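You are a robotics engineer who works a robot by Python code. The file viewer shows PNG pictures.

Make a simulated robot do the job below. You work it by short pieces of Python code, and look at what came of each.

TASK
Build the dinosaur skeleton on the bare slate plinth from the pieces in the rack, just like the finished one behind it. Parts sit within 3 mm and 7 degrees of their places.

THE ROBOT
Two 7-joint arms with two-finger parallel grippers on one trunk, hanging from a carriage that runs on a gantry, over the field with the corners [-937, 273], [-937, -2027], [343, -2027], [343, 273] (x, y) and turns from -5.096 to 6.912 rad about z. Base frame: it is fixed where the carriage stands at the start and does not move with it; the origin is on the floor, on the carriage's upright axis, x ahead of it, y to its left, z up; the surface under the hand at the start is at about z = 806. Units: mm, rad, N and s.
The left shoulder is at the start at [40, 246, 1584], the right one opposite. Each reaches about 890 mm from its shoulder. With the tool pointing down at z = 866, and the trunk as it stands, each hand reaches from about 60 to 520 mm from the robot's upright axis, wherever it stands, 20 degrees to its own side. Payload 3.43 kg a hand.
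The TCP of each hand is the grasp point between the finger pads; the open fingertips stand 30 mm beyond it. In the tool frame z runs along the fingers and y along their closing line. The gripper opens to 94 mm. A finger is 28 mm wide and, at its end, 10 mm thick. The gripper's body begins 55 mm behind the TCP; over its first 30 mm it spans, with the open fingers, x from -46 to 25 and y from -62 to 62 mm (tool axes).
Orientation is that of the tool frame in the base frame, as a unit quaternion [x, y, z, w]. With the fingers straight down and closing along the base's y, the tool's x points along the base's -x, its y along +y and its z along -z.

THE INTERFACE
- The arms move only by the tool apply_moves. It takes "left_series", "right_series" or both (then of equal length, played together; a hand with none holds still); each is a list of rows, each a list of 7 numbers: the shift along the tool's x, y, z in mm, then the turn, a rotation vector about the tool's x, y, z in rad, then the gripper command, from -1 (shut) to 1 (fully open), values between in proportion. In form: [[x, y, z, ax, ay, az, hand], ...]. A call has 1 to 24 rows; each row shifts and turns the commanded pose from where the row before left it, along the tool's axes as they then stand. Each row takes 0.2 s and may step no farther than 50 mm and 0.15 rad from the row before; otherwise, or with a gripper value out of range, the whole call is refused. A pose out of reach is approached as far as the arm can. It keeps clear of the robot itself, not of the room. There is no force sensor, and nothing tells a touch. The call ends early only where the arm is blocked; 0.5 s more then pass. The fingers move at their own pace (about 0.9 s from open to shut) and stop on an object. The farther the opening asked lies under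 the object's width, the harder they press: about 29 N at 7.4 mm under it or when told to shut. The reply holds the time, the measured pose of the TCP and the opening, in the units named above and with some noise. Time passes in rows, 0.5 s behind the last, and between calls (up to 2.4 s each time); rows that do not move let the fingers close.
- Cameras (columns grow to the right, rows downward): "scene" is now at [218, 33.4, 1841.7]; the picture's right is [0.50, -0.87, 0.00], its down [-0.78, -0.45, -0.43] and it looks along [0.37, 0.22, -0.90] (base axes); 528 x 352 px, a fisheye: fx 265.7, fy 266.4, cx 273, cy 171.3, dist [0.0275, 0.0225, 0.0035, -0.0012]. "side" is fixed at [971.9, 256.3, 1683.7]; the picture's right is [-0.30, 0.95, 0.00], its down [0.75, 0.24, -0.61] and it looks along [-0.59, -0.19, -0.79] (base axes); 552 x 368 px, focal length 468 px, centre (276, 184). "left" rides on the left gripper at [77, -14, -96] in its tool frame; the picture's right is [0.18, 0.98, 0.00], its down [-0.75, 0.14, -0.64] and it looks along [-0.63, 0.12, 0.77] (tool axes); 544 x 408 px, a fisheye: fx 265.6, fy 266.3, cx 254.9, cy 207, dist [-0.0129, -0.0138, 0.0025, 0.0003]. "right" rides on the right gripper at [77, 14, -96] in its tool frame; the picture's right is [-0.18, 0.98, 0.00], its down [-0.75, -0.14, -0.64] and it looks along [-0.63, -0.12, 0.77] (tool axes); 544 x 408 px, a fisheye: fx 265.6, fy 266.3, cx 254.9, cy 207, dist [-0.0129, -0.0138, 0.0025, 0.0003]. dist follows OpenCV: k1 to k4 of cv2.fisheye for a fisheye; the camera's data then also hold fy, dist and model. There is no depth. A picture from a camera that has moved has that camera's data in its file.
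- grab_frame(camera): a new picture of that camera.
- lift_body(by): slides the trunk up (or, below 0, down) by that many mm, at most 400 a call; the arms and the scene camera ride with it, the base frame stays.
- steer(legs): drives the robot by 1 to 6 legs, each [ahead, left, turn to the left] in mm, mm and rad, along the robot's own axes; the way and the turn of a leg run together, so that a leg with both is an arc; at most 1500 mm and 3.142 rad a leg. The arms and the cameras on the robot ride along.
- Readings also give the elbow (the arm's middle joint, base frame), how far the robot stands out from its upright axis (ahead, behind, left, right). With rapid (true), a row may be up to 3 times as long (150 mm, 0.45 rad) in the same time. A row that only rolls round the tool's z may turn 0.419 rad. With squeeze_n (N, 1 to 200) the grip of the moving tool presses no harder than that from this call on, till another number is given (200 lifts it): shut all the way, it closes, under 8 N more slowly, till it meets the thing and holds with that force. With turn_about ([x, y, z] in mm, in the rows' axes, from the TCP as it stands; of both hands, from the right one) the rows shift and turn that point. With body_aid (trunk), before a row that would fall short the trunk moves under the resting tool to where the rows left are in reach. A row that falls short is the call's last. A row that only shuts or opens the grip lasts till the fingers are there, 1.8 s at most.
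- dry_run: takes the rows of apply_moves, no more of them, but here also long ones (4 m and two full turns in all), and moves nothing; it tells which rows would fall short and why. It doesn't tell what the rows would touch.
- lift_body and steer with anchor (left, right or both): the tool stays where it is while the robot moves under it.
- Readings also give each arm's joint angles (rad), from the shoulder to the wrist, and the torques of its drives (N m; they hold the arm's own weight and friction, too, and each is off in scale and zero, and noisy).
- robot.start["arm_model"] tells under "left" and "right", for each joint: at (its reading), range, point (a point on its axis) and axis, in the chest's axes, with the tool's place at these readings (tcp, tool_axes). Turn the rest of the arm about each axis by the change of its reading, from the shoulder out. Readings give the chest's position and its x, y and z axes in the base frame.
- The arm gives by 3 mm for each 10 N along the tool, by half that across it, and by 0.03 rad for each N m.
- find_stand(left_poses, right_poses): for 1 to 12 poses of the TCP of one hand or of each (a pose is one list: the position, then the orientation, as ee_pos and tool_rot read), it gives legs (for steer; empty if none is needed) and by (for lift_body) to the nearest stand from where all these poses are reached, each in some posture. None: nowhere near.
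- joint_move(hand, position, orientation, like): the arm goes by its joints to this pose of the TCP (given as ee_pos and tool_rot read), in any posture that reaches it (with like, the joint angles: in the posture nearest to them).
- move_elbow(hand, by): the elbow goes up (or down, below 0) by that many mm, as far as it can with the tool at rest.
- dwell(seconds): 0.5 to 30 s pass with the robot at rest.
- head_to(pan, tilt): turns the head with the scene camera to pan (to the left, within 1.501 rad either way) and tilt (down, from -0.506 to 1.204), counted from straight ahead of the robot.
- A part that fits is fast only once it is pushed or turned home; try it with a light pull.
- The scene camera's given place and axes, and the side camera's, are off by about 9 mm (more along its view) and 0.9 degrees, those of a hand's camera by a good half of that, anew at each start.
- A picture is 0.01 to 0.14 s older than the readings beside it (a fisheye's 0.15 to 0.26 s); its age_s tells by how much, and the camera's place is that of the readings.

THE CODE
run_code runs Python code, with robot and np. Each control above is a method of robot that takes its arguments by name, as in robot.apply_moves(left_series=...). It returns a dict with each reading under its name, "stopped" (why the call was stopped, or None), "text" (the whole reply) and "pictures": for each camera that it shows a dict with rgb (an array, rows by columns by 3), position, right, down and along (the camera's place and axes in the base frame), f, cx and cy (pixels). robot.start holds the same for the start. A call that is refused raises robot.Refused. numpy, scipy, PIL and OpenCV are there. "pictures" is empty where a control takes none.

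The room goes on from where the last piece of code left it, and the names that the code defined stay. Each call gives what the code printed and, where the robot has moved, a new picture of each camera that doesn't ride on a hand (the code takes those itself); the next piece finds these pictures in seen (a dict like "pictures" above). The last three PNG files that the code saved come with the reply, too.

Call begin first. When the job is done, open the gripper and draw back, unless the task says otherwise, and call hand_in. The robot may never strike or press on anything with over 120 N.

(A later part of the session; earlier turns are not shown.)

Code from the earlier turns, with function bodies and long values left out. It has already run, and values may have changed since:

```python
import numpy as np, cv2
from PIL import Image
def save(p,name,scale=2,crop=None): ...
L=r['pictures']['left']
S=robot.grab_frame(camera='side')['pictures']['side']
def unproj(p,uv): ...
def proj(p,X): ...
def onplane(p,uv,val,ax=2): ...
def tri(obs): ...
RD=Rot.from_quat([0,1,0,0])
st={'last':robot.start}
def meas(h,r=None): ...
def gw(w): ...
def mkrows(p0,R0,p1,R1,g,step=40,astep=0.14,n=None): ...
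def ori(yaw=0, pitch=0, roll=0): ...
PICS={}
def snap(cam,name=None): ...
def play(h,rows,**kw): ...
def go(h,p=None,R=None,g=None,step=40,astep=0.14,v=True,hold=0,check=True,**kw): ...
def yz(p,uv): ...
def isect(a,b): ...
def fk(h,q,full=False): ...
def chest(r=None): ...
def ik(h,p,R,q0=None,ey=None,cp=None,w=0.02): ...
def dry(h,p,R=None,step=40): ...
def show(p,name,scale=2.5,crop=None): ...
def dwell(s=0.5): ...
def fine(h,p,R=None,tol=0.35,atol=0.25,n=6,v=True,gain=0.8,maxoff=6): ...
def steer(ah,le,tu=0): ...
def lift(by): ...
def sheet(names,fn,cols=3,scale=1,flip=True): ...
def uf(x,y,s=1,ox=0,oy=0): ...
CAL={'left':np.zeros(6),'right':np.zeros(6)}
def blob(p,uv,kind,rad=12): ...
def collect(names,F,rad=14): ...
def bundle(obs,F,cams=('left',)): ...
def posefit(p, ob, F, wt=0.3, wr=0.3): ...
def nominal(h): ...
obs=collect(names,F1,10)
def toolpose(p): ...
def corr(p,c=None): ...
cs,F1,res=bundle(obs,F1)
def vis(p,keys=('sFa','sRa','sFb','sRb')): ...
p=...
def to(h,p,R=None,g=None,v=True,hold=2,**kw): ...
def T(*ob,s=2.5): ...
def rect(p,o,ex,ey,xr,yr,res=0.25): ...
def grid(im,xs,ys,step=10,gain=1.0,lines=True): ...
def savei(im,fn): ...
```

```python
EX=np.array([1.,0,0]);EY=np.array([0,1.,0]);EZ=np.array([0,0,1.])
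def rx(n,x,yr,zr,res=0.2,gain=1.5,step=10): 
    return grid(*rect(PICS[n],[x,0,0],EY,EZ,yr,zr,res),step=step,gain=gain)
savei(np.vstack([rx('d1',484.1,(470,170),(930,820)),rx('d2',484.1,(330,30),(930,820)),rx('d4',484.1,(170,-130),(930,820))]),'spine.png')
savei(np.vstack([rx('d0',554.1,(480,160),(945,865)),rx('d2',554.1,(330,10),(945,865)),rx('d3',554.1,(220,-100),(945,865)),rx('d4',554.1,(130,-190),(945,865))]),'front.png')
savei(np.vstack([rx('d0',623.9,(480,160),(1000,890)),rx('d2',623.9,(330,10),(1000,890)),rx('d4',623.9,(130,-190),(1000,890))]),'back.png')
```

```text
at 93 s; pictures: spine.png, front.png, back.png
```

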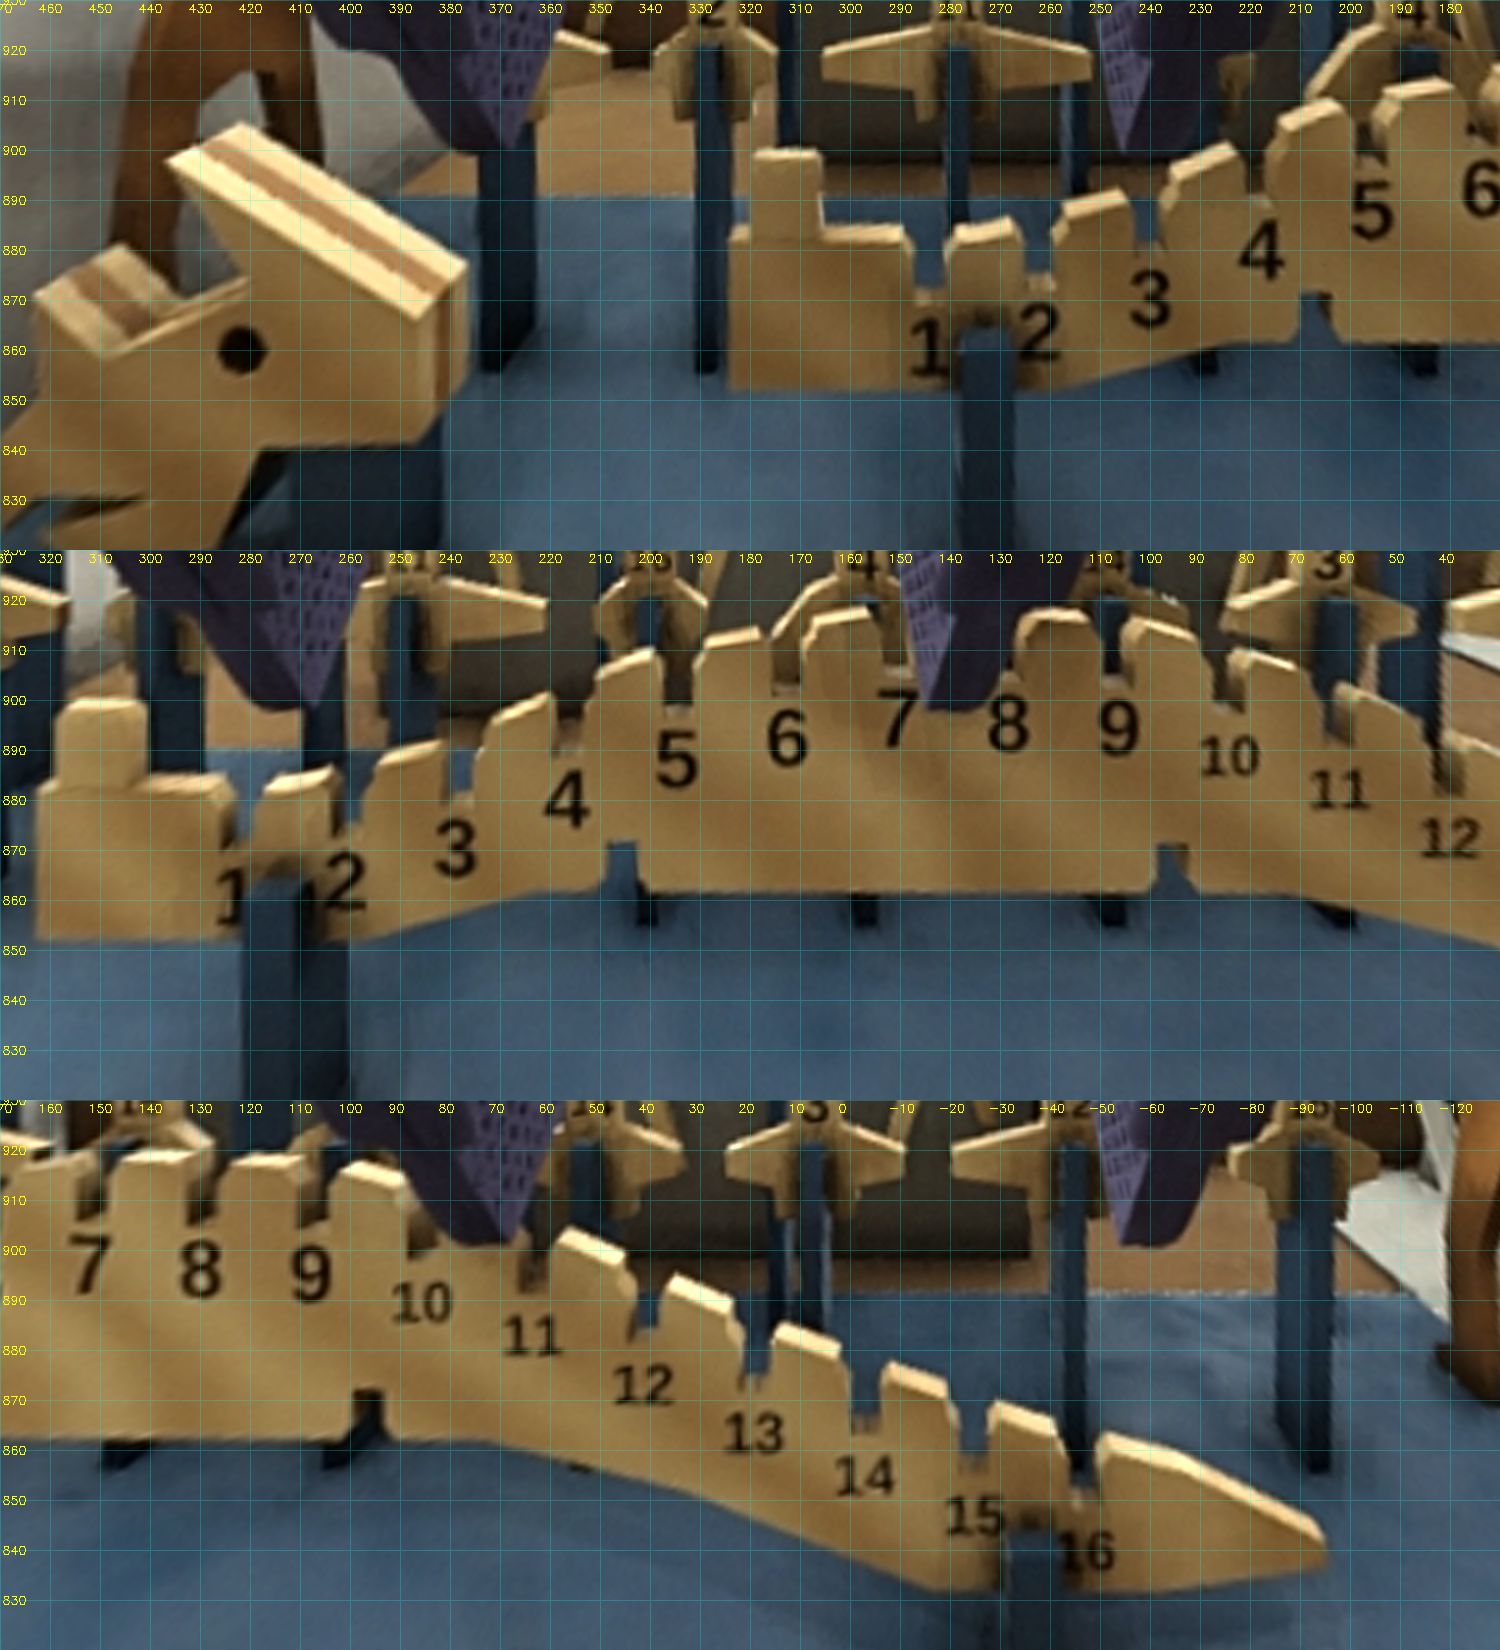

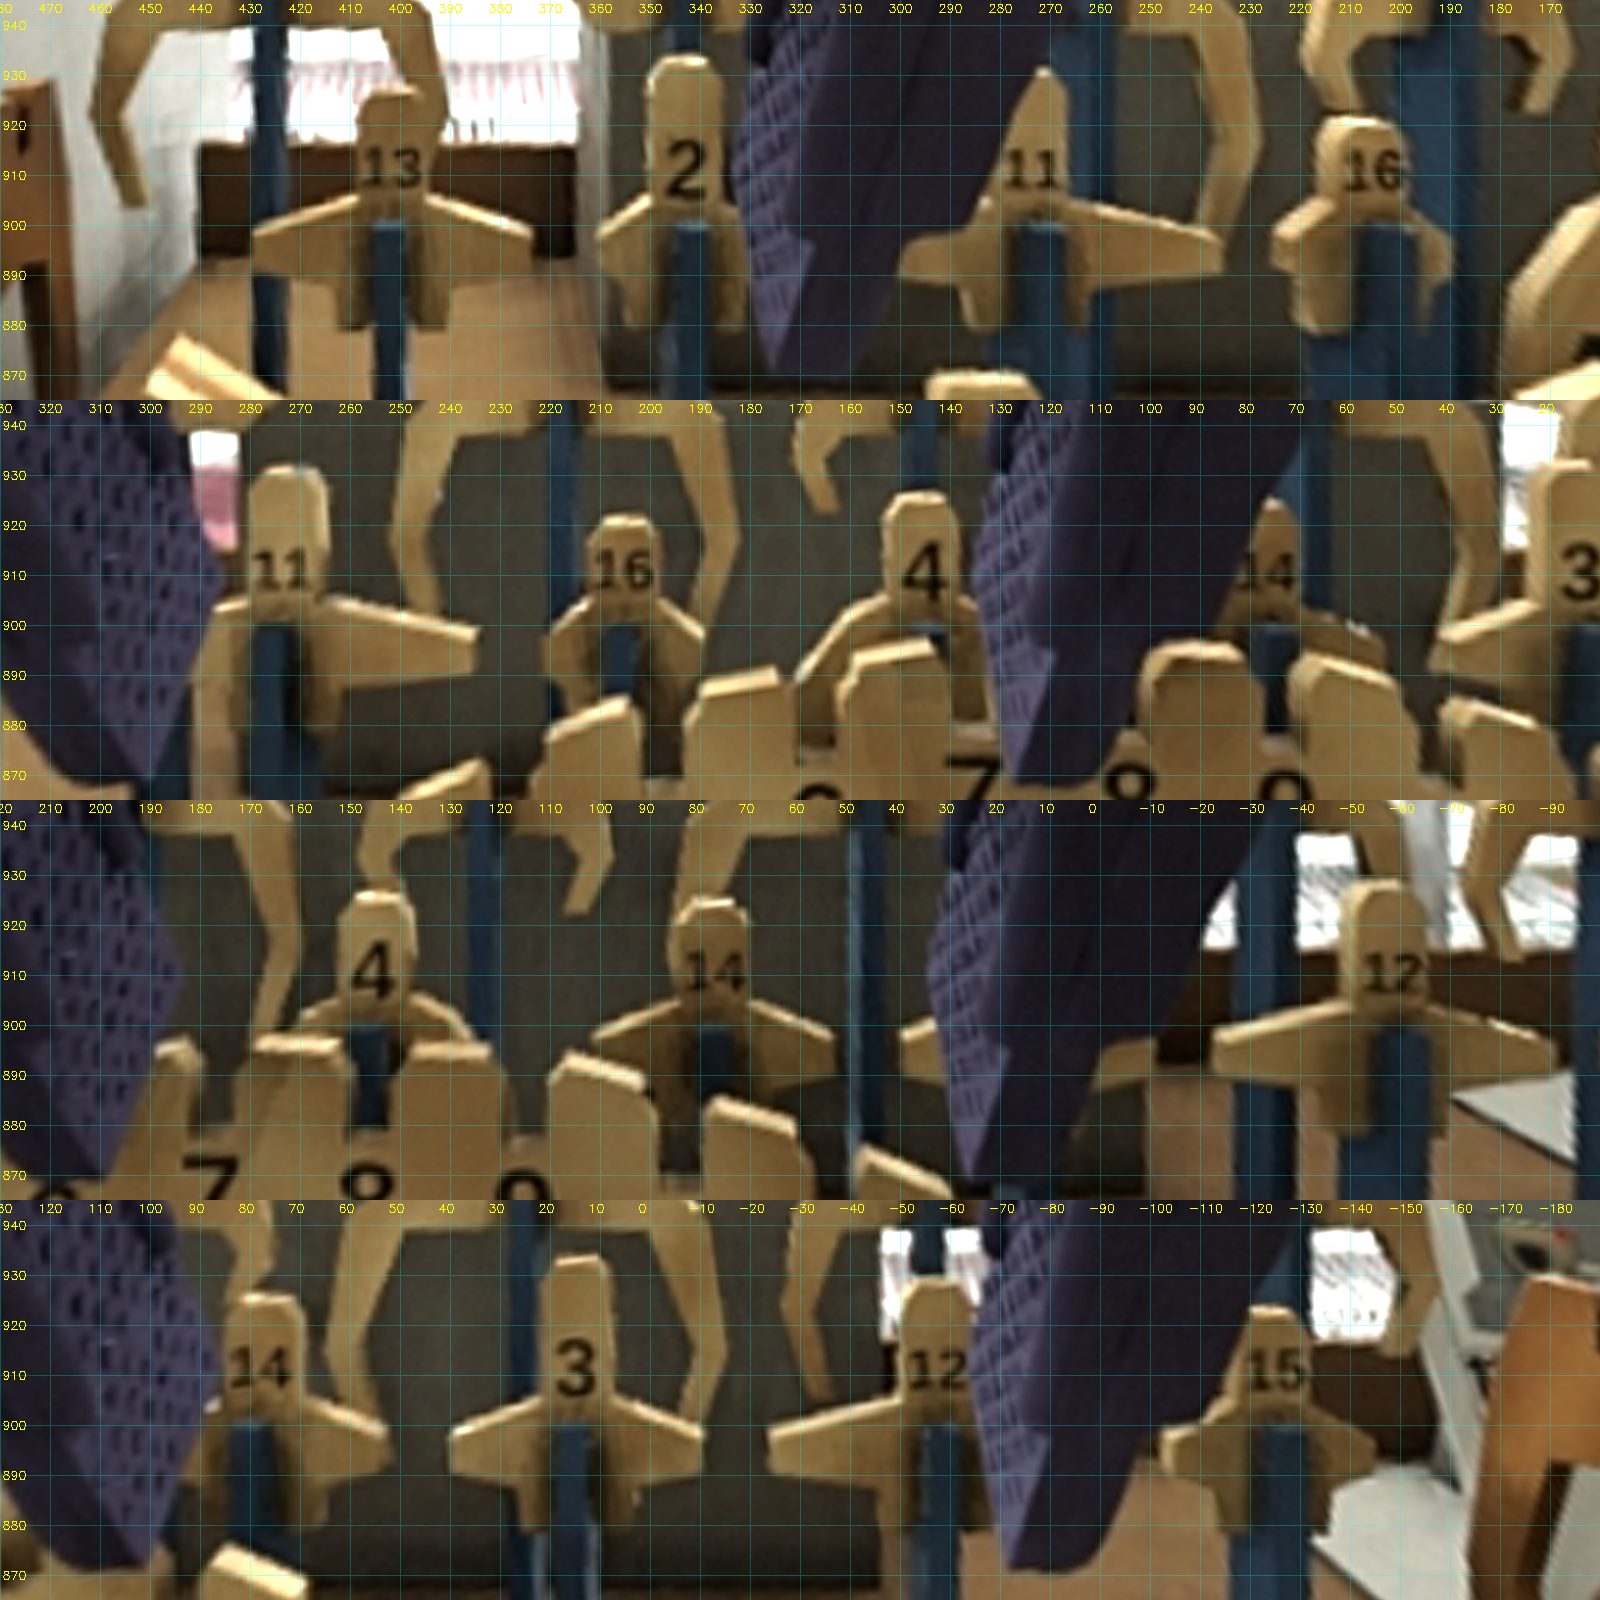

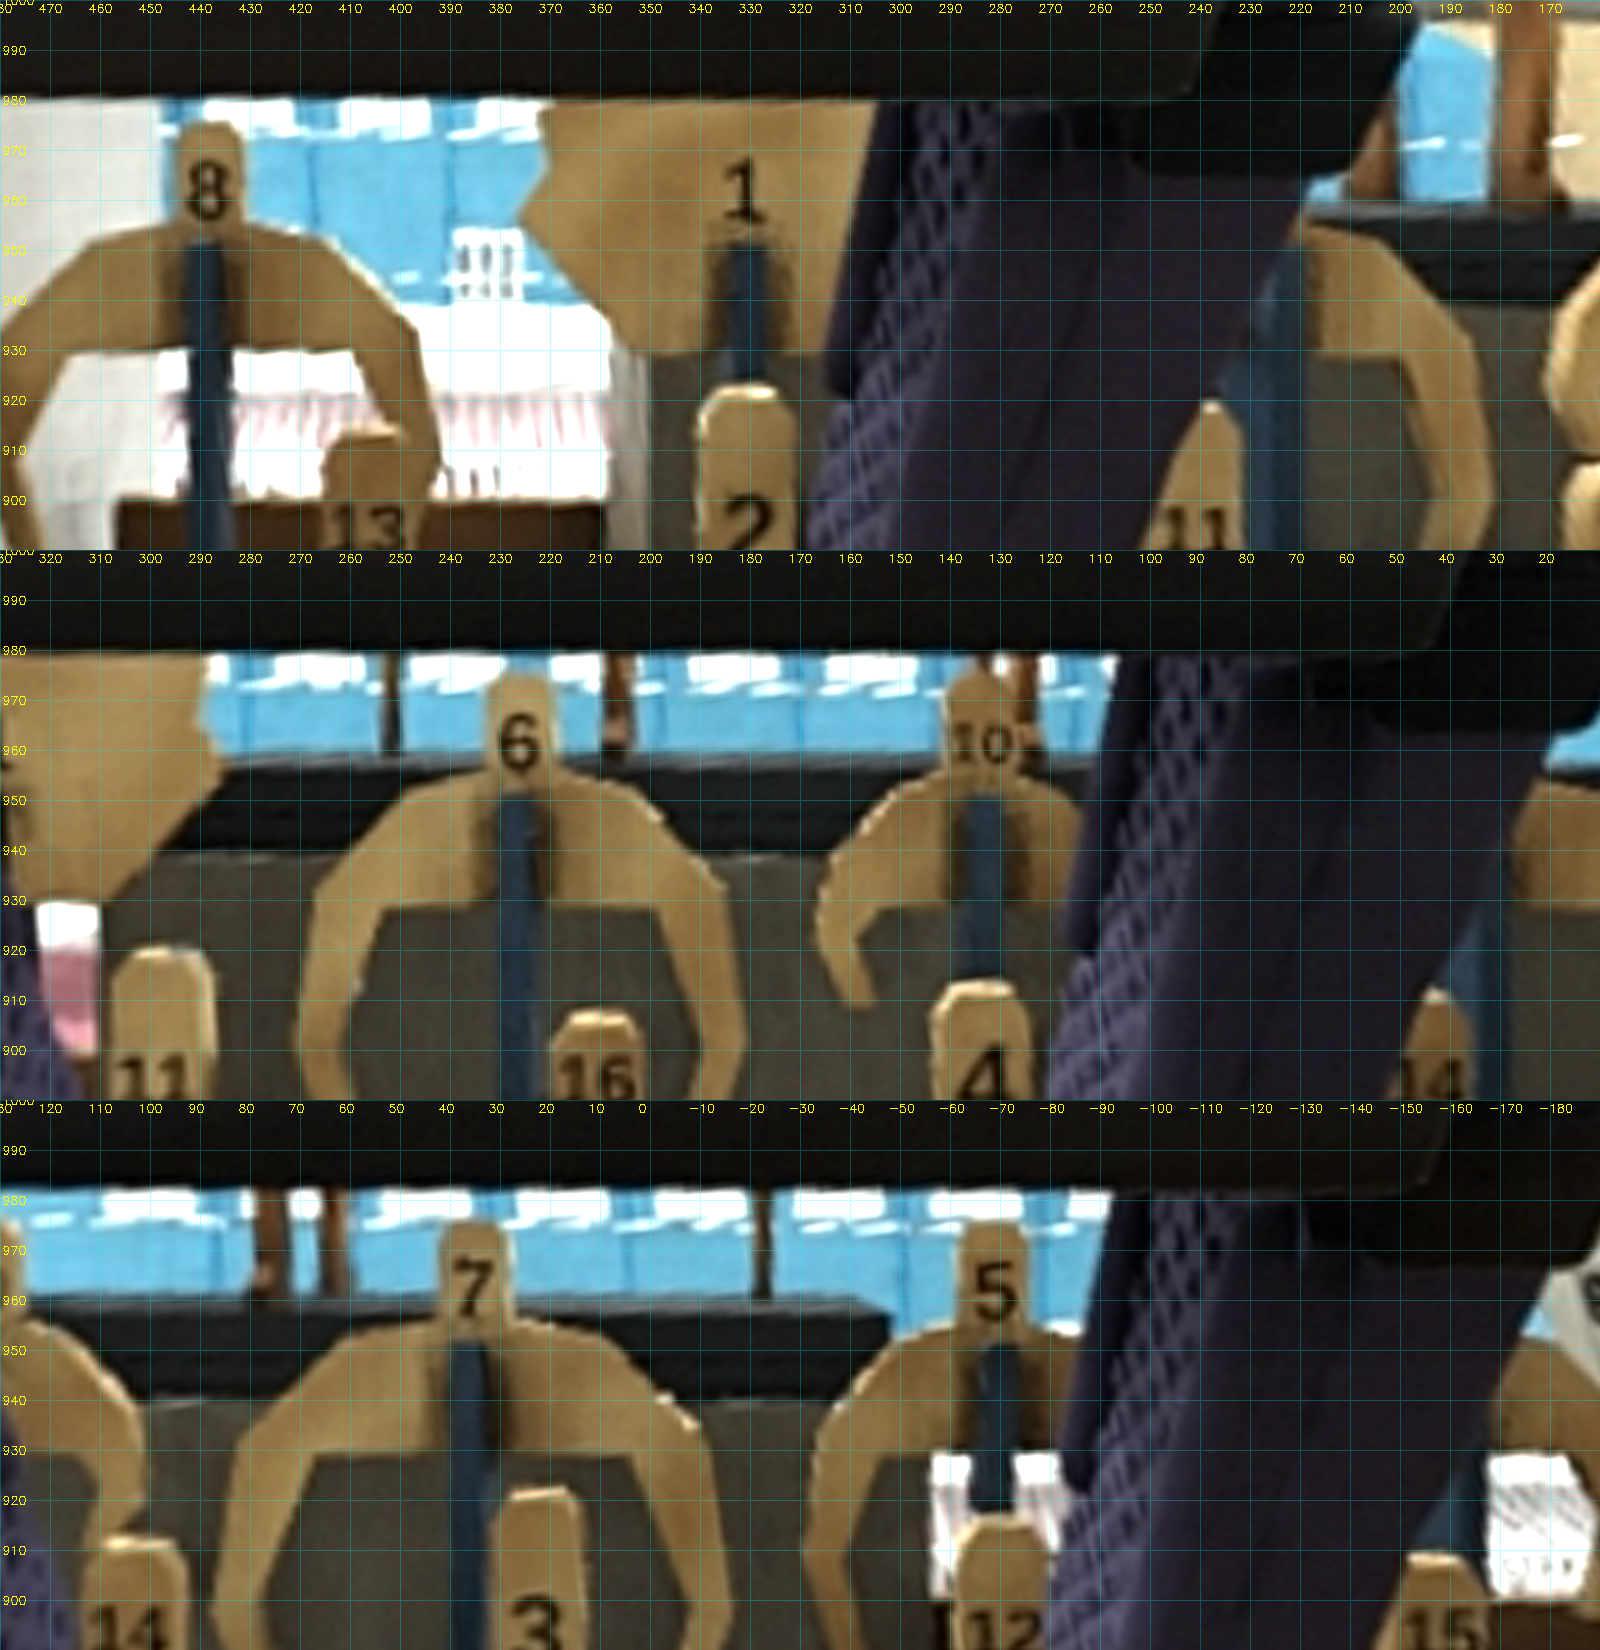

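```python
print('legL notch',T(('d2',229,452),('d3',140,440),('d1',364,478),('d0',561,510)))
print('legR notch',T(('d4',1206,599),('d3',1342,611)))
to('left',[520,330,1070],ori(20,30))
to('left',[560,380,1040],ori(70,25)); dwell(); snap('left','f0')
print(st['last']['stands out'])
show(PICS['f0'],'f0.png',2.5)
```

```text
legL notch (array([552.13, 474.46, 916.5 ]), [0.637153726554784, 0.4507778305662787, 0.5987670561141761, 0.6554803920234151])
legR notch (array([ 550.07, -189.44,  915.53]), [0.7039634629769669, 0.6090111981487433])
left at [ 520.9  332.9 1071.3] err [0.9 2.9 1.3] rot err deg [-0.06 -0.14 -0.11] w 93.9 t 94.4
left at [ 560.8  381.4 1040.4] err [0.8 1.4 0.4] rot err deg [ 0.08 -0.23  0.27] w 93.9 t 96.4
[514.0, 94.0, 423.0, 342.0]
at 97 s; pictures: scene, side, f0.png
```

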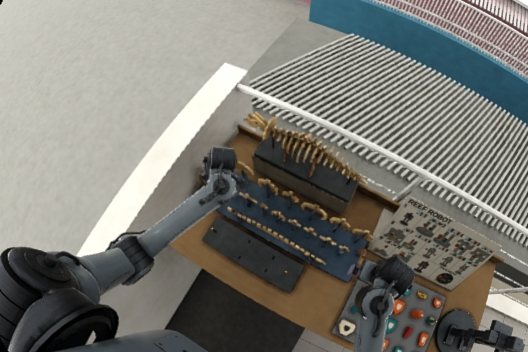

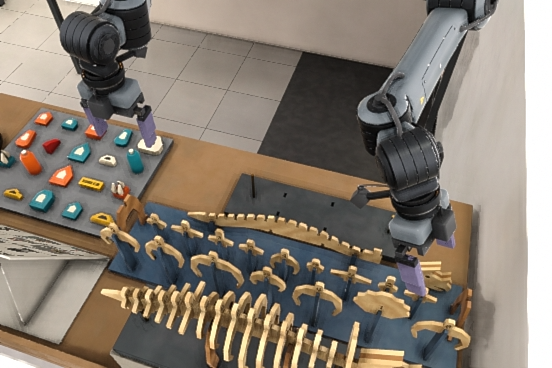

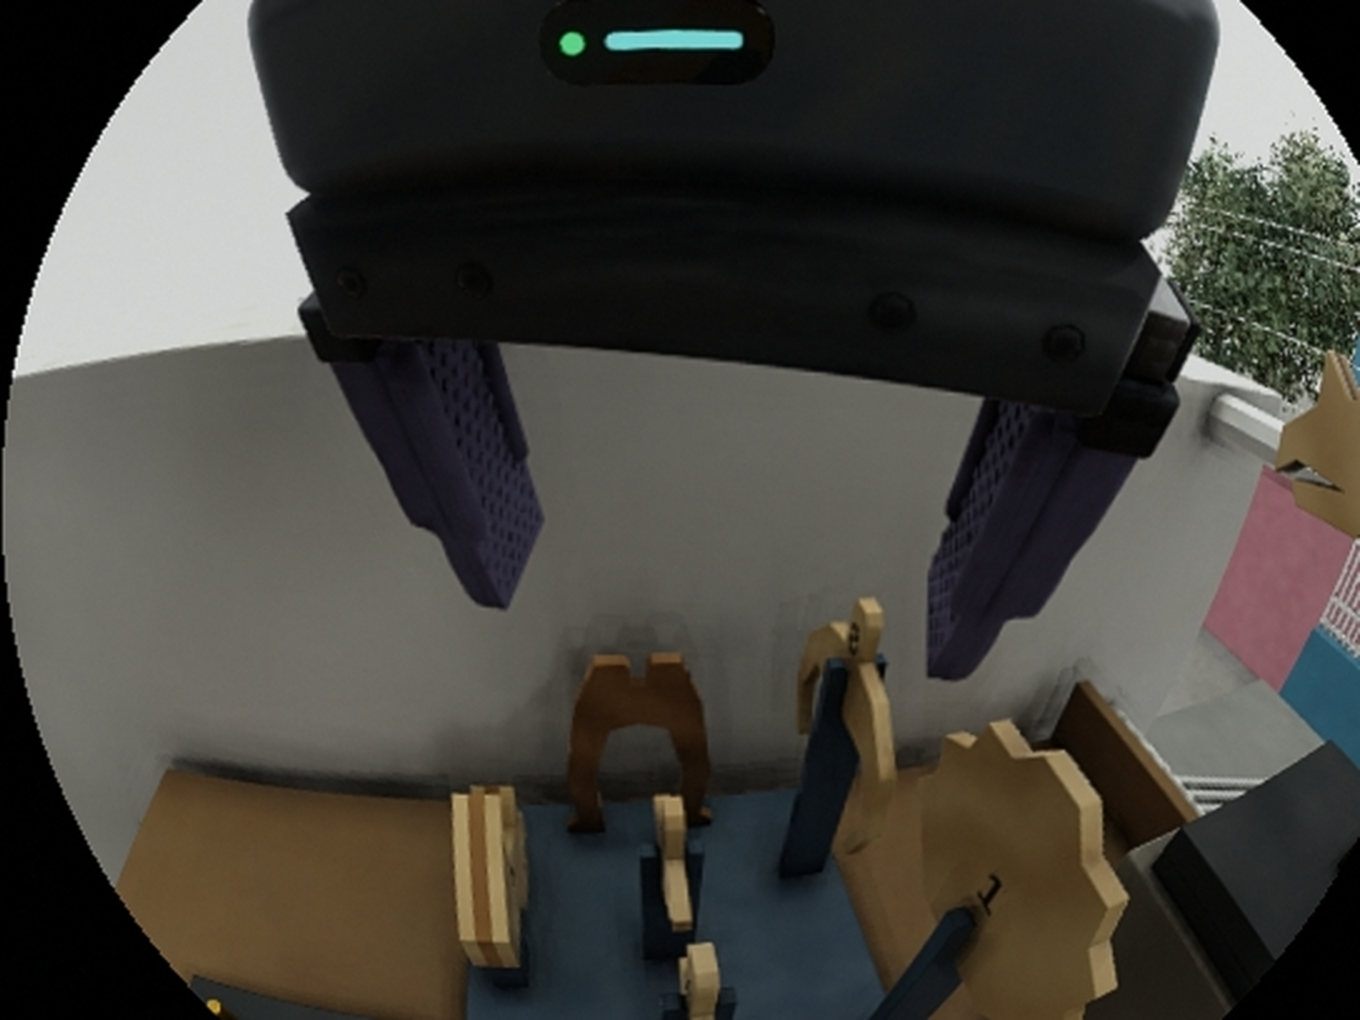

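```python
print('legL notch',T(('d2',229,452),('d3',140,440),('d1',364,478),('d0',561,510),('f0',638,679)))
def ry(n,y,xr,zr,res=0.2,gain=1.5,step=10): 
    return grid(*rect(PICS[n],[0,y,0],EX,EZ,xr,zr,res),step=step,gain=gain)
savei(np.hstack([ry('f0',474.5,(490,615),(945,800)),ry('d2',474.5,(490,615),(945,800),gain=2),ry('d4',-189.5,(490,615),(945,800))]),'legs.png')
f0=corr(PICS['f0'])
print('table edge',onplane(f0,[uf(168,771,2.5),uf(440,800,2.5),uf(900,772,2.5)],806))
for y in (505,510,515,520,525,530):
    print(y,onplane(f0,[uf(20,378,2.5),uf(290,337,2.5)],y,1)[:,2],onplane(corr(PICS['b1']),[uf(20,540,2.5),uf(280,250,2.5)],y,1)[:,2],onplane(corr(PICS['d2']),[uf(85,190,2.5),uf(280,230,2.5)],y,1)[:,2],onplane(corr(PICS['e2']),[uf(20,340,3,0,110),uf(480,307,3,0,110)],y,1)[:,2],onplane(L,[(370,150)],y,1)[:,2])
```

```text
legL notch (array([552.82, 475.17, 916.45]), [0.5865678955072623, 0.4129000168920946, 0.4764292435461911, 1.093528431538698, 0.570945977739823])
table edge [[253.25 499.91 806.  ]
 [444.38 501.74 806.  ]
 [708.71 498.8  806.  ]]
505 [1052.43 1053.07] [1062.47 1057.06] [1045.5  1043.87] [1052.94 1054.09] [1078.11]
510 [1051.5  1052.15] [1060.39 1054.84] [1046.68 1045.03] [1051.89 1053.06] [1069.78]
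515 [1050.56 1051.23] [1058.32 1052.63] [1047.86 1046.18] [1050.83 1052.03] [1061.44]
520 [1049.63 1050.31] [1056.24 1050.41] [1049.04 1047.34] [1049.77 1051.01] [1053.1]
525 [1048.7  1049.39] [1054.17 1048.19] [1050.22 1048.49] [1048.72 1049.98] [1044.76]
530 [1047.77 1048.47] [1052.09 1045.98] [1051.41 1049.65] [1047.66 1048.95] [1036.43]
at 97 s; pictures: legs.png
```

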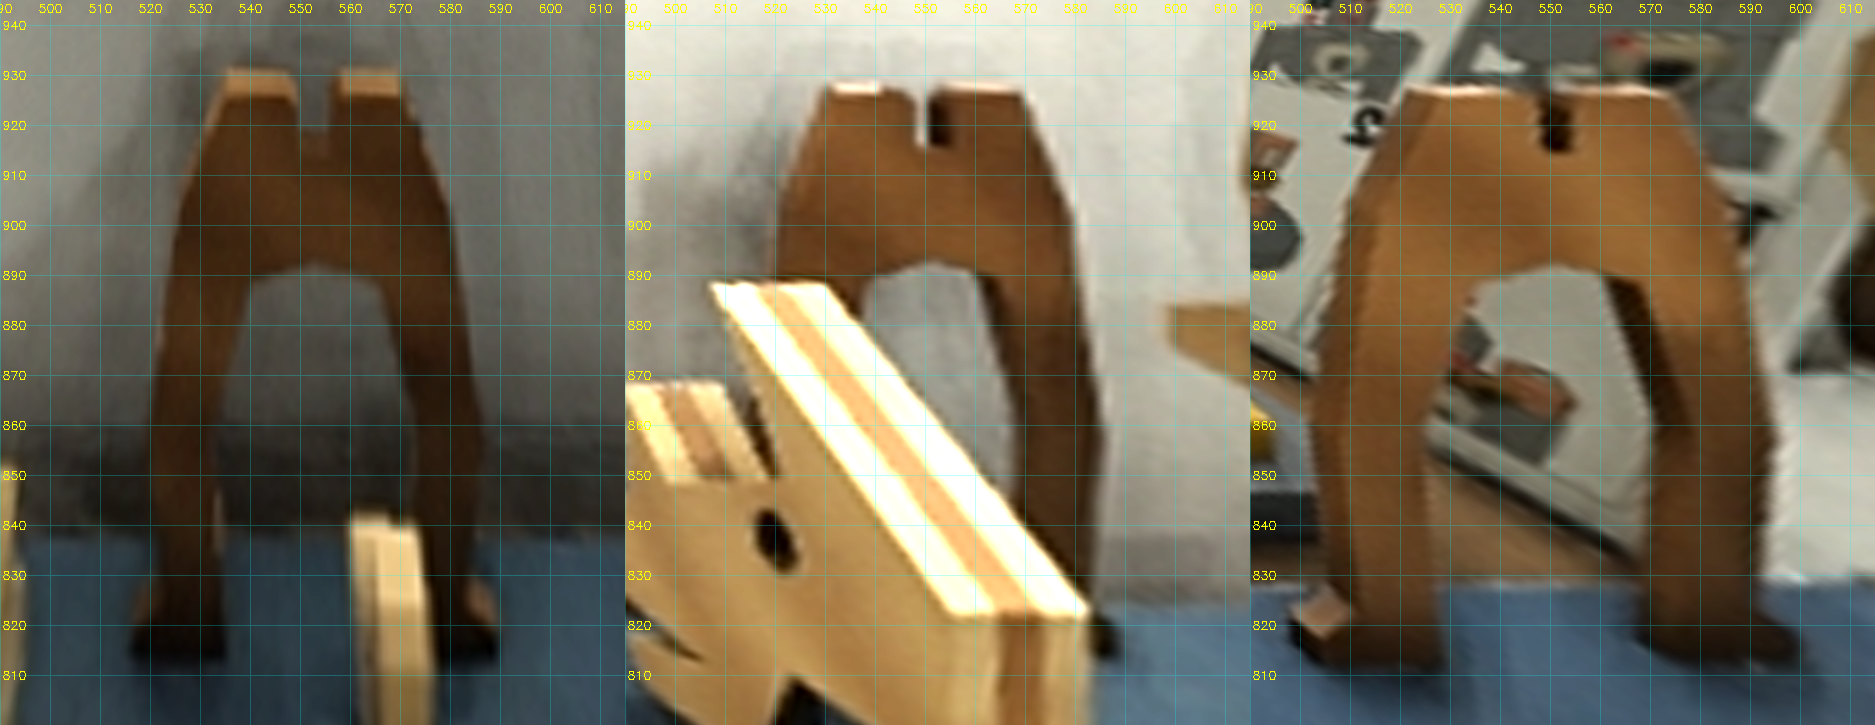

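```python
def Te(*ob): return tri([(corr(PICS[n]),uf(x,y,3,0,110)) for n,x,y in ob])
print('model head post foot',Te(('e0',404,506),('e1',649,579),('e2',961,647)))
print('model head post top',Te(('e0',409,336),('e2',994,448)))
print('model tail post foot',Te(('e0',1085,656),('e1',1361,659),('e2',1550,647)))
print('model tail post top',Te(('e0',1114,514),('e1',1398,528)))
print('model front foot',Te(('e0',478,570),('e1',788,652),('e2',1137,706)))
print('model rear foot',Te(('e0',725,659),('e1',1096,712),('e2',1400,715)))
print('trunk axis in side cam',proj(S,[[110,0,z] for z in (800,900,1000,1100,1200)]))
def rz(n,z,xr,yr,res=0.1,gain=2,step=5):
    return grid(*rect(PICS[n] if isinstance(n,str) else n,[0,0,z],EY,EX,yr,xr,res),step=step,gain=gain)
savei(np.vstack([np.hstack([rz(q,822,(F1[k][0]+15,F1[k][0]-15),(F1[k][1]+15,F1[k][1]-15))[:300,:300] for k in ('sFa','sFb','sRa','sRb')]) for q in (p if p.get('cam') else PICS['c0'],PICS['c1'],PICS['c7'])]),'slots.png')
savei(np.vstack([rx('e2',740,(440,120),(1130,950),gain=1.2)]),'model.png')
```

```text
model head post foot (array([763.29, 281.84, 952.86]), [0.4033341909721539, 0.44603498884211695, 0.9497989681778775])
model head post top (array([ 764.88,  282.86, 1034.39]), [0.4542152891883312, 0.5603107492659684])
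model tail post foot (array([762.27, -27.57, 952.49]), [0.1478817337832917, 0.39803854651794623, 0.414787215211843])
model tail post top (array([ 762.49,  -26.35, 1014.01]), [0.27310524375303785, 0.24644619765608142])
model front foot (array([730.7 , 215.77, 951.29]), [0.6134292383686067, 0.7006164298839176, 1.335254802303003])
model rear foot (array([716.54, 105.05, 951.72]), [0.5699041800015329, 0.3188804807621823, 0.7680440848845935])
trunk axis in side cam [[282.47 122.03]
 [282.9   93.27]
 [283.4   60.36]
 [283.98  22.33]
 [284.65 -22.12]]
at 97 s; pictures: slots.png, model.png
```

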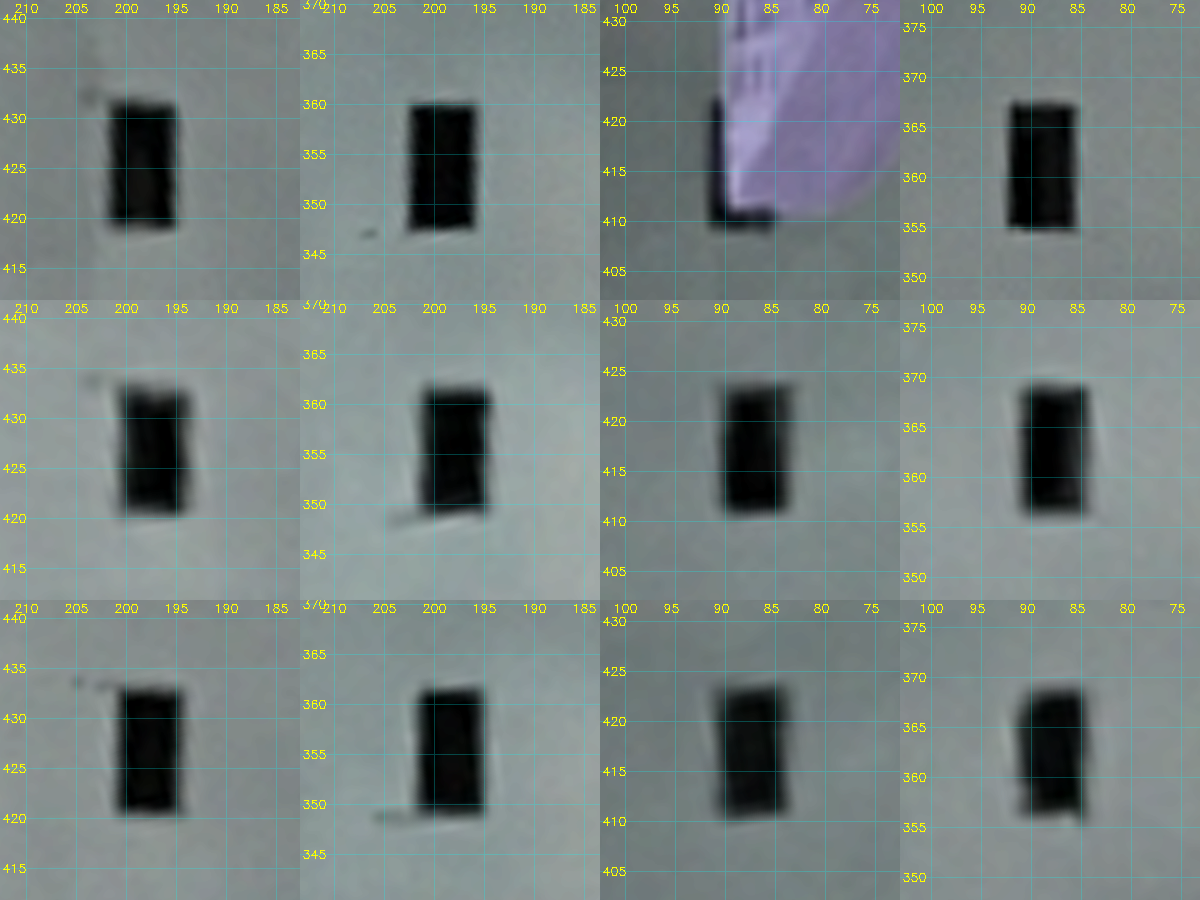

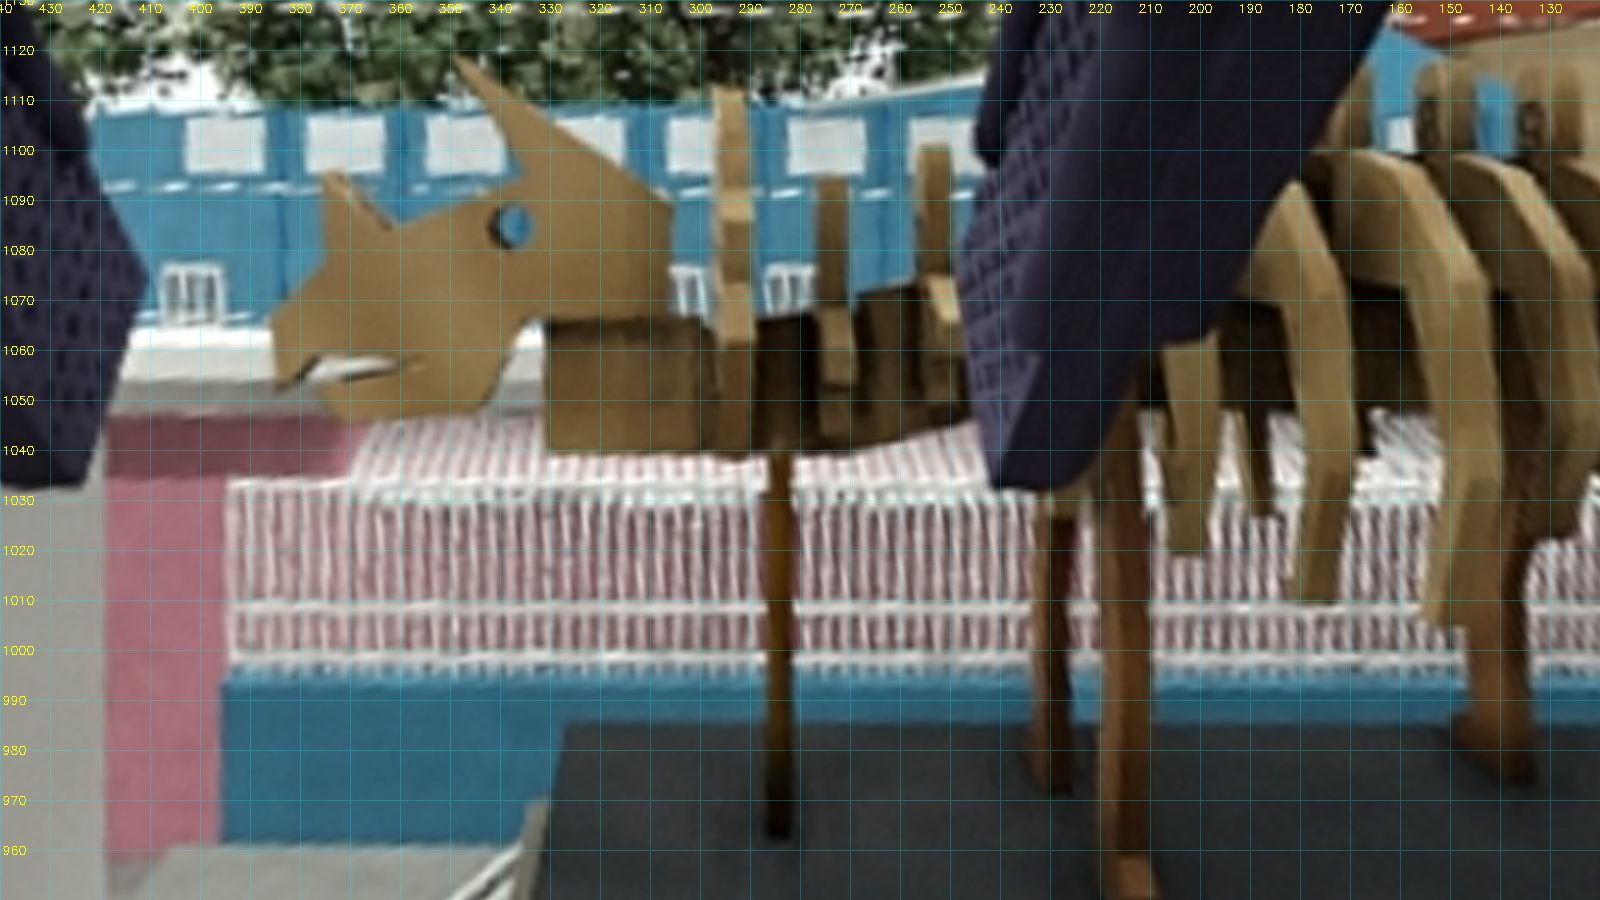

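```python
to('left',[480,380,1050],ori(0,0))
poses=[([430,20,1020],(0,0)),([440,40,980],(0,-15)),([400,30,990],(45,0)),([400,20,980],(90,0)),([400,-20,980],(90,25)),([380,0,960],(60,35)),([400,20,990],(20,15)),([420,60,980],(-30,0)),([400,-100,1000],(110,20))]
for i,(p_,o) in enumerate(poses):
    try:
        to('right',p_,ori(*o)); dwell(.5); snap('right',f'r{i}')
    except RuntimeError as e: print(i,e)
rn=[f'r{i}' for i in range(9) if f'r{i}' in PICS]
sheet(rn,'sheet.png',3)
```

```text
left at [ 481.2  379.8 1051.3] err [ 1.2 -0.2  1.3] rot err deg [0.   0.11 0.  ] w 93.9 t 99.3
right at [ 430.6   19.1 1020. ] err [ 0.6 -0.9  0. ] rot err deg [-0.11  0.    0.  ] w 93.8 t 101.1
t: 104.5
left_ee_pos: [481.4, 380.1, 1051.3]
left_tool_rot: [-0.001, 1.0, 0.001, -0.001]
left_width: 93.9
left_joint angles: [-0.096, -0.044, 0.396, 1.782, -0.058, -1.679, -0.339]
left_joint torques: [8.16, 3.07, 0.32, 8.36, 0.05, -0.13, -0.03]
left_elbow: [147.8, 245.1, 1233.8]
right_ee_pos: [434.4, 21.0, 1011.1]
right_tool_rot: [0.001, 1.0, -0.006, -0.008]
right_width: 93.8
right_joint angles: [0.01, -0.01, -0.817, 1.548, 0.34, -1.585, 0.478]
right_joint torques: [9.76, -8.9, 0.61, 11.86, -0.06, -0.23, 0.09]
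right_elbow: [173.6, -220.0, 1234.7]
right joints allow a turn about the tool's z of: [1.92, -6.283]
trunk travel left (down, up): [-731.0, 50.0]
robot x, y, heading: [109.1, 2.0, -0.002]
stands out: [421.0, 94.0, 443.0, 316.0]
chest position: [110.8, -0.7, 1574.5]
chest axes: [[1.0, 0.0, 0.0], [0.0, 1.0, 0.0004], [0.0, -0.0004, 1.0]]
head pan, tilt: [0.522, 1.124]
stopped in row 2 (right hand): the arm was blocked (arm near the robot's body); the commanded pose is now the measured one
1 stopped
right at [399.5  28.  991.4] err [-0.5 -2.   1.4] rot err deg [ 0.04 -0.11  0.39] w 93.8 t 106.3
right at [400.5  18.7 981.3] err [ 0.5 -1.3  1.3] rot err deg [ 0.16 -0.16  0.24] w 93.8 t 108.6
right at [401.5 -21.8 982.2] err [ 1.5 -1.8  2.2] rot err deg [0.07 0.06 0.1 ] w 93.8 t 110.4
right at [379.9  -2.7 960.9] err [-0.1 -2.7  0.9] rot err deg [0.07 0.31 0.37] w 93.8 t 112.3
right at [401.   18.9 990.8] err [ 1.  -1.1  0.8] rot err deg [ 0.12  0.21 -0.01] w 93.8 t 114.4
right at [420.4  58.7 981.8] err [ 0.4 -1.3  1.8] rot err deg [ 0.36  0.02 -0.02] w 93.8 t 117.7
right at [ 400.7 -101.8 1000.8] err [ 0.7 -1.8  0.8] rot err deg [ 0.13 -0.16  0.23] w 93.8 t 123.6
at 124 s; pictures: scene, side, sheet.png
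```

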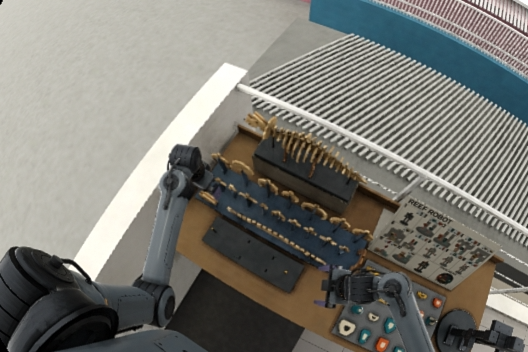

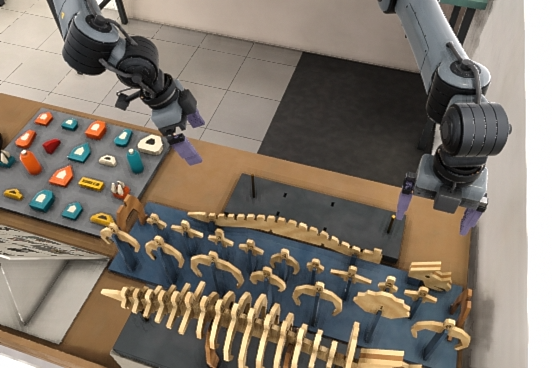

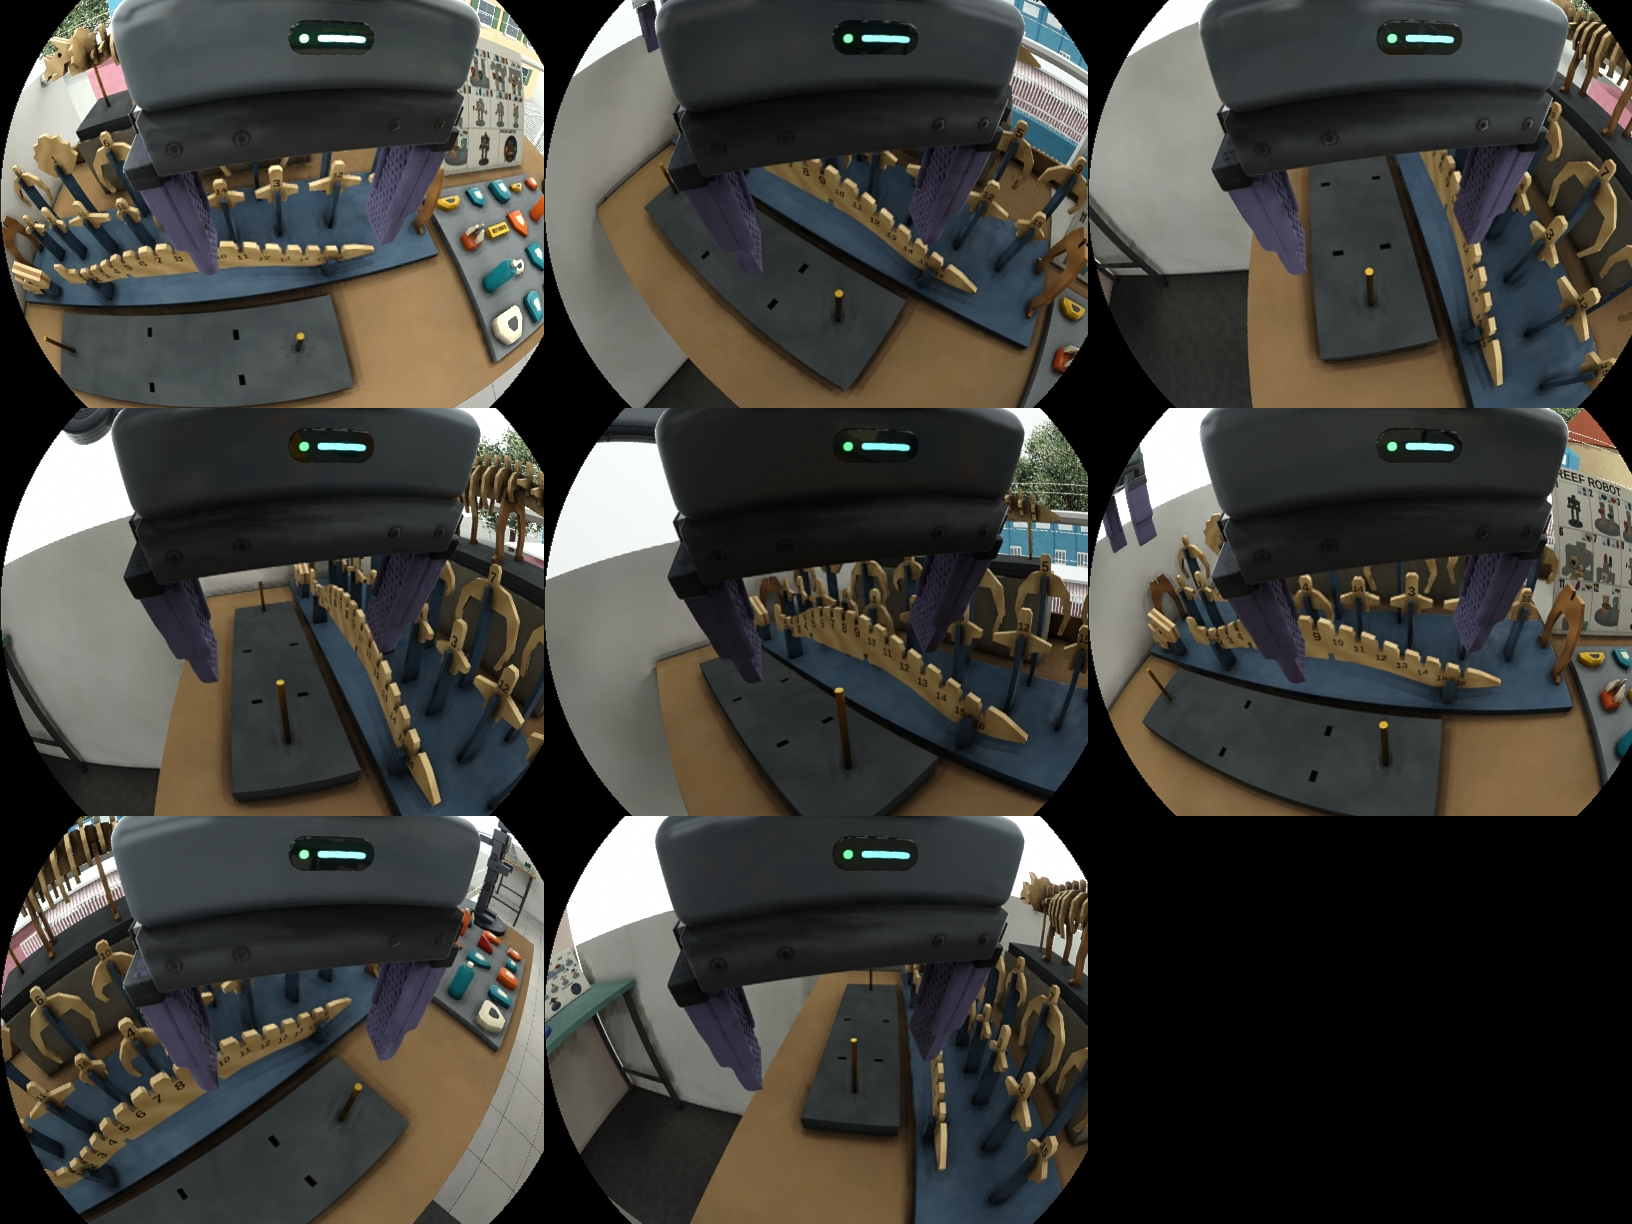

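```python
obsr=collect(rn,F1,14); cs,F2,res=bundle(obs+obsr,F1,('left','right')); CAL.update(cs)
obsr=collect(rn,F2,10); cs,F2,res=bundle(obs+obsr,F2,('left','right')); CAL.update(cs)
for h in cs: print(h,cs[h][:3],np.degrees(cs[h][3:]))
print(F2,np.sqrt((res**2).mean()))
for n in rn: print(n,[(k,tuple(np.round(e,1).tolist())) for (m,k,uv),e in zip(obs+obsr,res) if m==n])
print(st['last']['text'])
```

```text
left [-0.13  1.01 -3.54] [ 0.09 -0.02  0.39]
right [ 4.69  2.7  -7.88] [0.02 0.29 0.04]
{'sFa': array([426.73, 197.77, 821.69]), 'sFb': array([355.42, 198.38, 821.47]), 'sRa': array([417.46,  87.84, 821.94]), 'sRb': array([363.18,  88.21, 821.8 ]), 'pF': array([391.86, 330.37, 883.51]), 'pR': array([389.96,  22.07, 903.4 ])} 0.6618508245220944
r0 [('sFa', (-0.1, 0.2)), ('sFb', (-0.1, -0.0)), ('sRa', (-0.1, 0.1)), ('sRb', (-0.2, -0.1)), ('pF', (-0.1, 0.3)), ('pR', (-0.5, 0.0))]
r2 [('sFa', (3.1, -7.6)), ('sFb', (-0.1, 0.6)), ('sRa', (0.2, 0.3)), ('sRb', (0.2, 0.4)), ('pR', (0.1, 0.2))]
r3 [('sFa', (-0.1, -0.0)), ('sFb', (-0.2, -0.1)), ('sRa', (-0.0, -0.3)), ('sRb', (0.0, -0.3)), ('pR', (-0.0, -0.6))]
r4 [('sFa', (0.0, -0.1)), ('sFb', (0.5, -0.2)), ('sRa', (0.4, -0.2)), ('sRb', (0.3, -0.1)), ('pR', (0.4, -0.1))]
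r5 [('sFa', (0.2, 0.2)), ('sFb', (0.1, 0.3)), ('sRa', (0.4, 0.3)), ('sRb', (0.4, 0.3)), ('pR', (0.4, 0.8))]
r6 [('sFa', (-0.4, 0.0)), ('sFb', (-0.3, -0.1)), ('sRa', (-0.3, -0.2)), ('sRb', (-0.2, -0.3)), ('pR', (-0.5, -0.3))]
r7 [('sFa', (0.1, -0.0)), ('sRa', (-0.3, -0.1)), ('sRb', (-0.1, -0.2)), ('pR', (-0.3, -0.0))]
r8 [('sFa', (-0.2, 0.0)), ('sFb', (0.0, -0.0)), ('sRa', (-0.1, 0.0)), ('sRb', (0.1, 0.0)), ('pR', (-0.2, 0.3))]
t: 124.1
left_ee_pos: [481.6, 380.6, 1051.0]
left_tool_rot: [-0.001, 1.0, 0.0, -0.001]
left_width: 93.9
left_joint angles: [-0.096, -0.044, 0.398, 1.758, -0.07, -1.655, -0.33]
left_joint torques: [8.26, 3.62, 0.9, 8.25, -0.01, -0.07, -0.03]
left_elbow: [145.4, 245.3, 1240.1]
right_ee_pos: [400.9, -101.9, 1000.9]
right_tool_rot: [0.808, -0.563, -0.142, -0.101]
right_width: 93.8
right_joint angles: [0.264, 0.564, -0.902, 1.655, -1.173, -0.641, 0.119]
right_joint torques: [13.54, 1.63, 5.06, 8.96, 0.09, 0.28, 0.07]
right_elbow: [249.9, -405.7, 1297.6]
trunk travel left (down, up): [-735.0, 46.0]
robot x, y, heading: [109.2, 2.1, -0.002]
stands out: [421.0, 94.0, 442.0, 490.0]
chest position: [109.6, -0.0, 1582.3]
chest axes: [[1.0, 0.0, 0.0], [0.0, 1.0, 0.0], [0.0, 0.0, 1.0]]
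head pan, tilt: [0.522, 1.124]
at 124 s; pictures: none, as the robot has not moved
```

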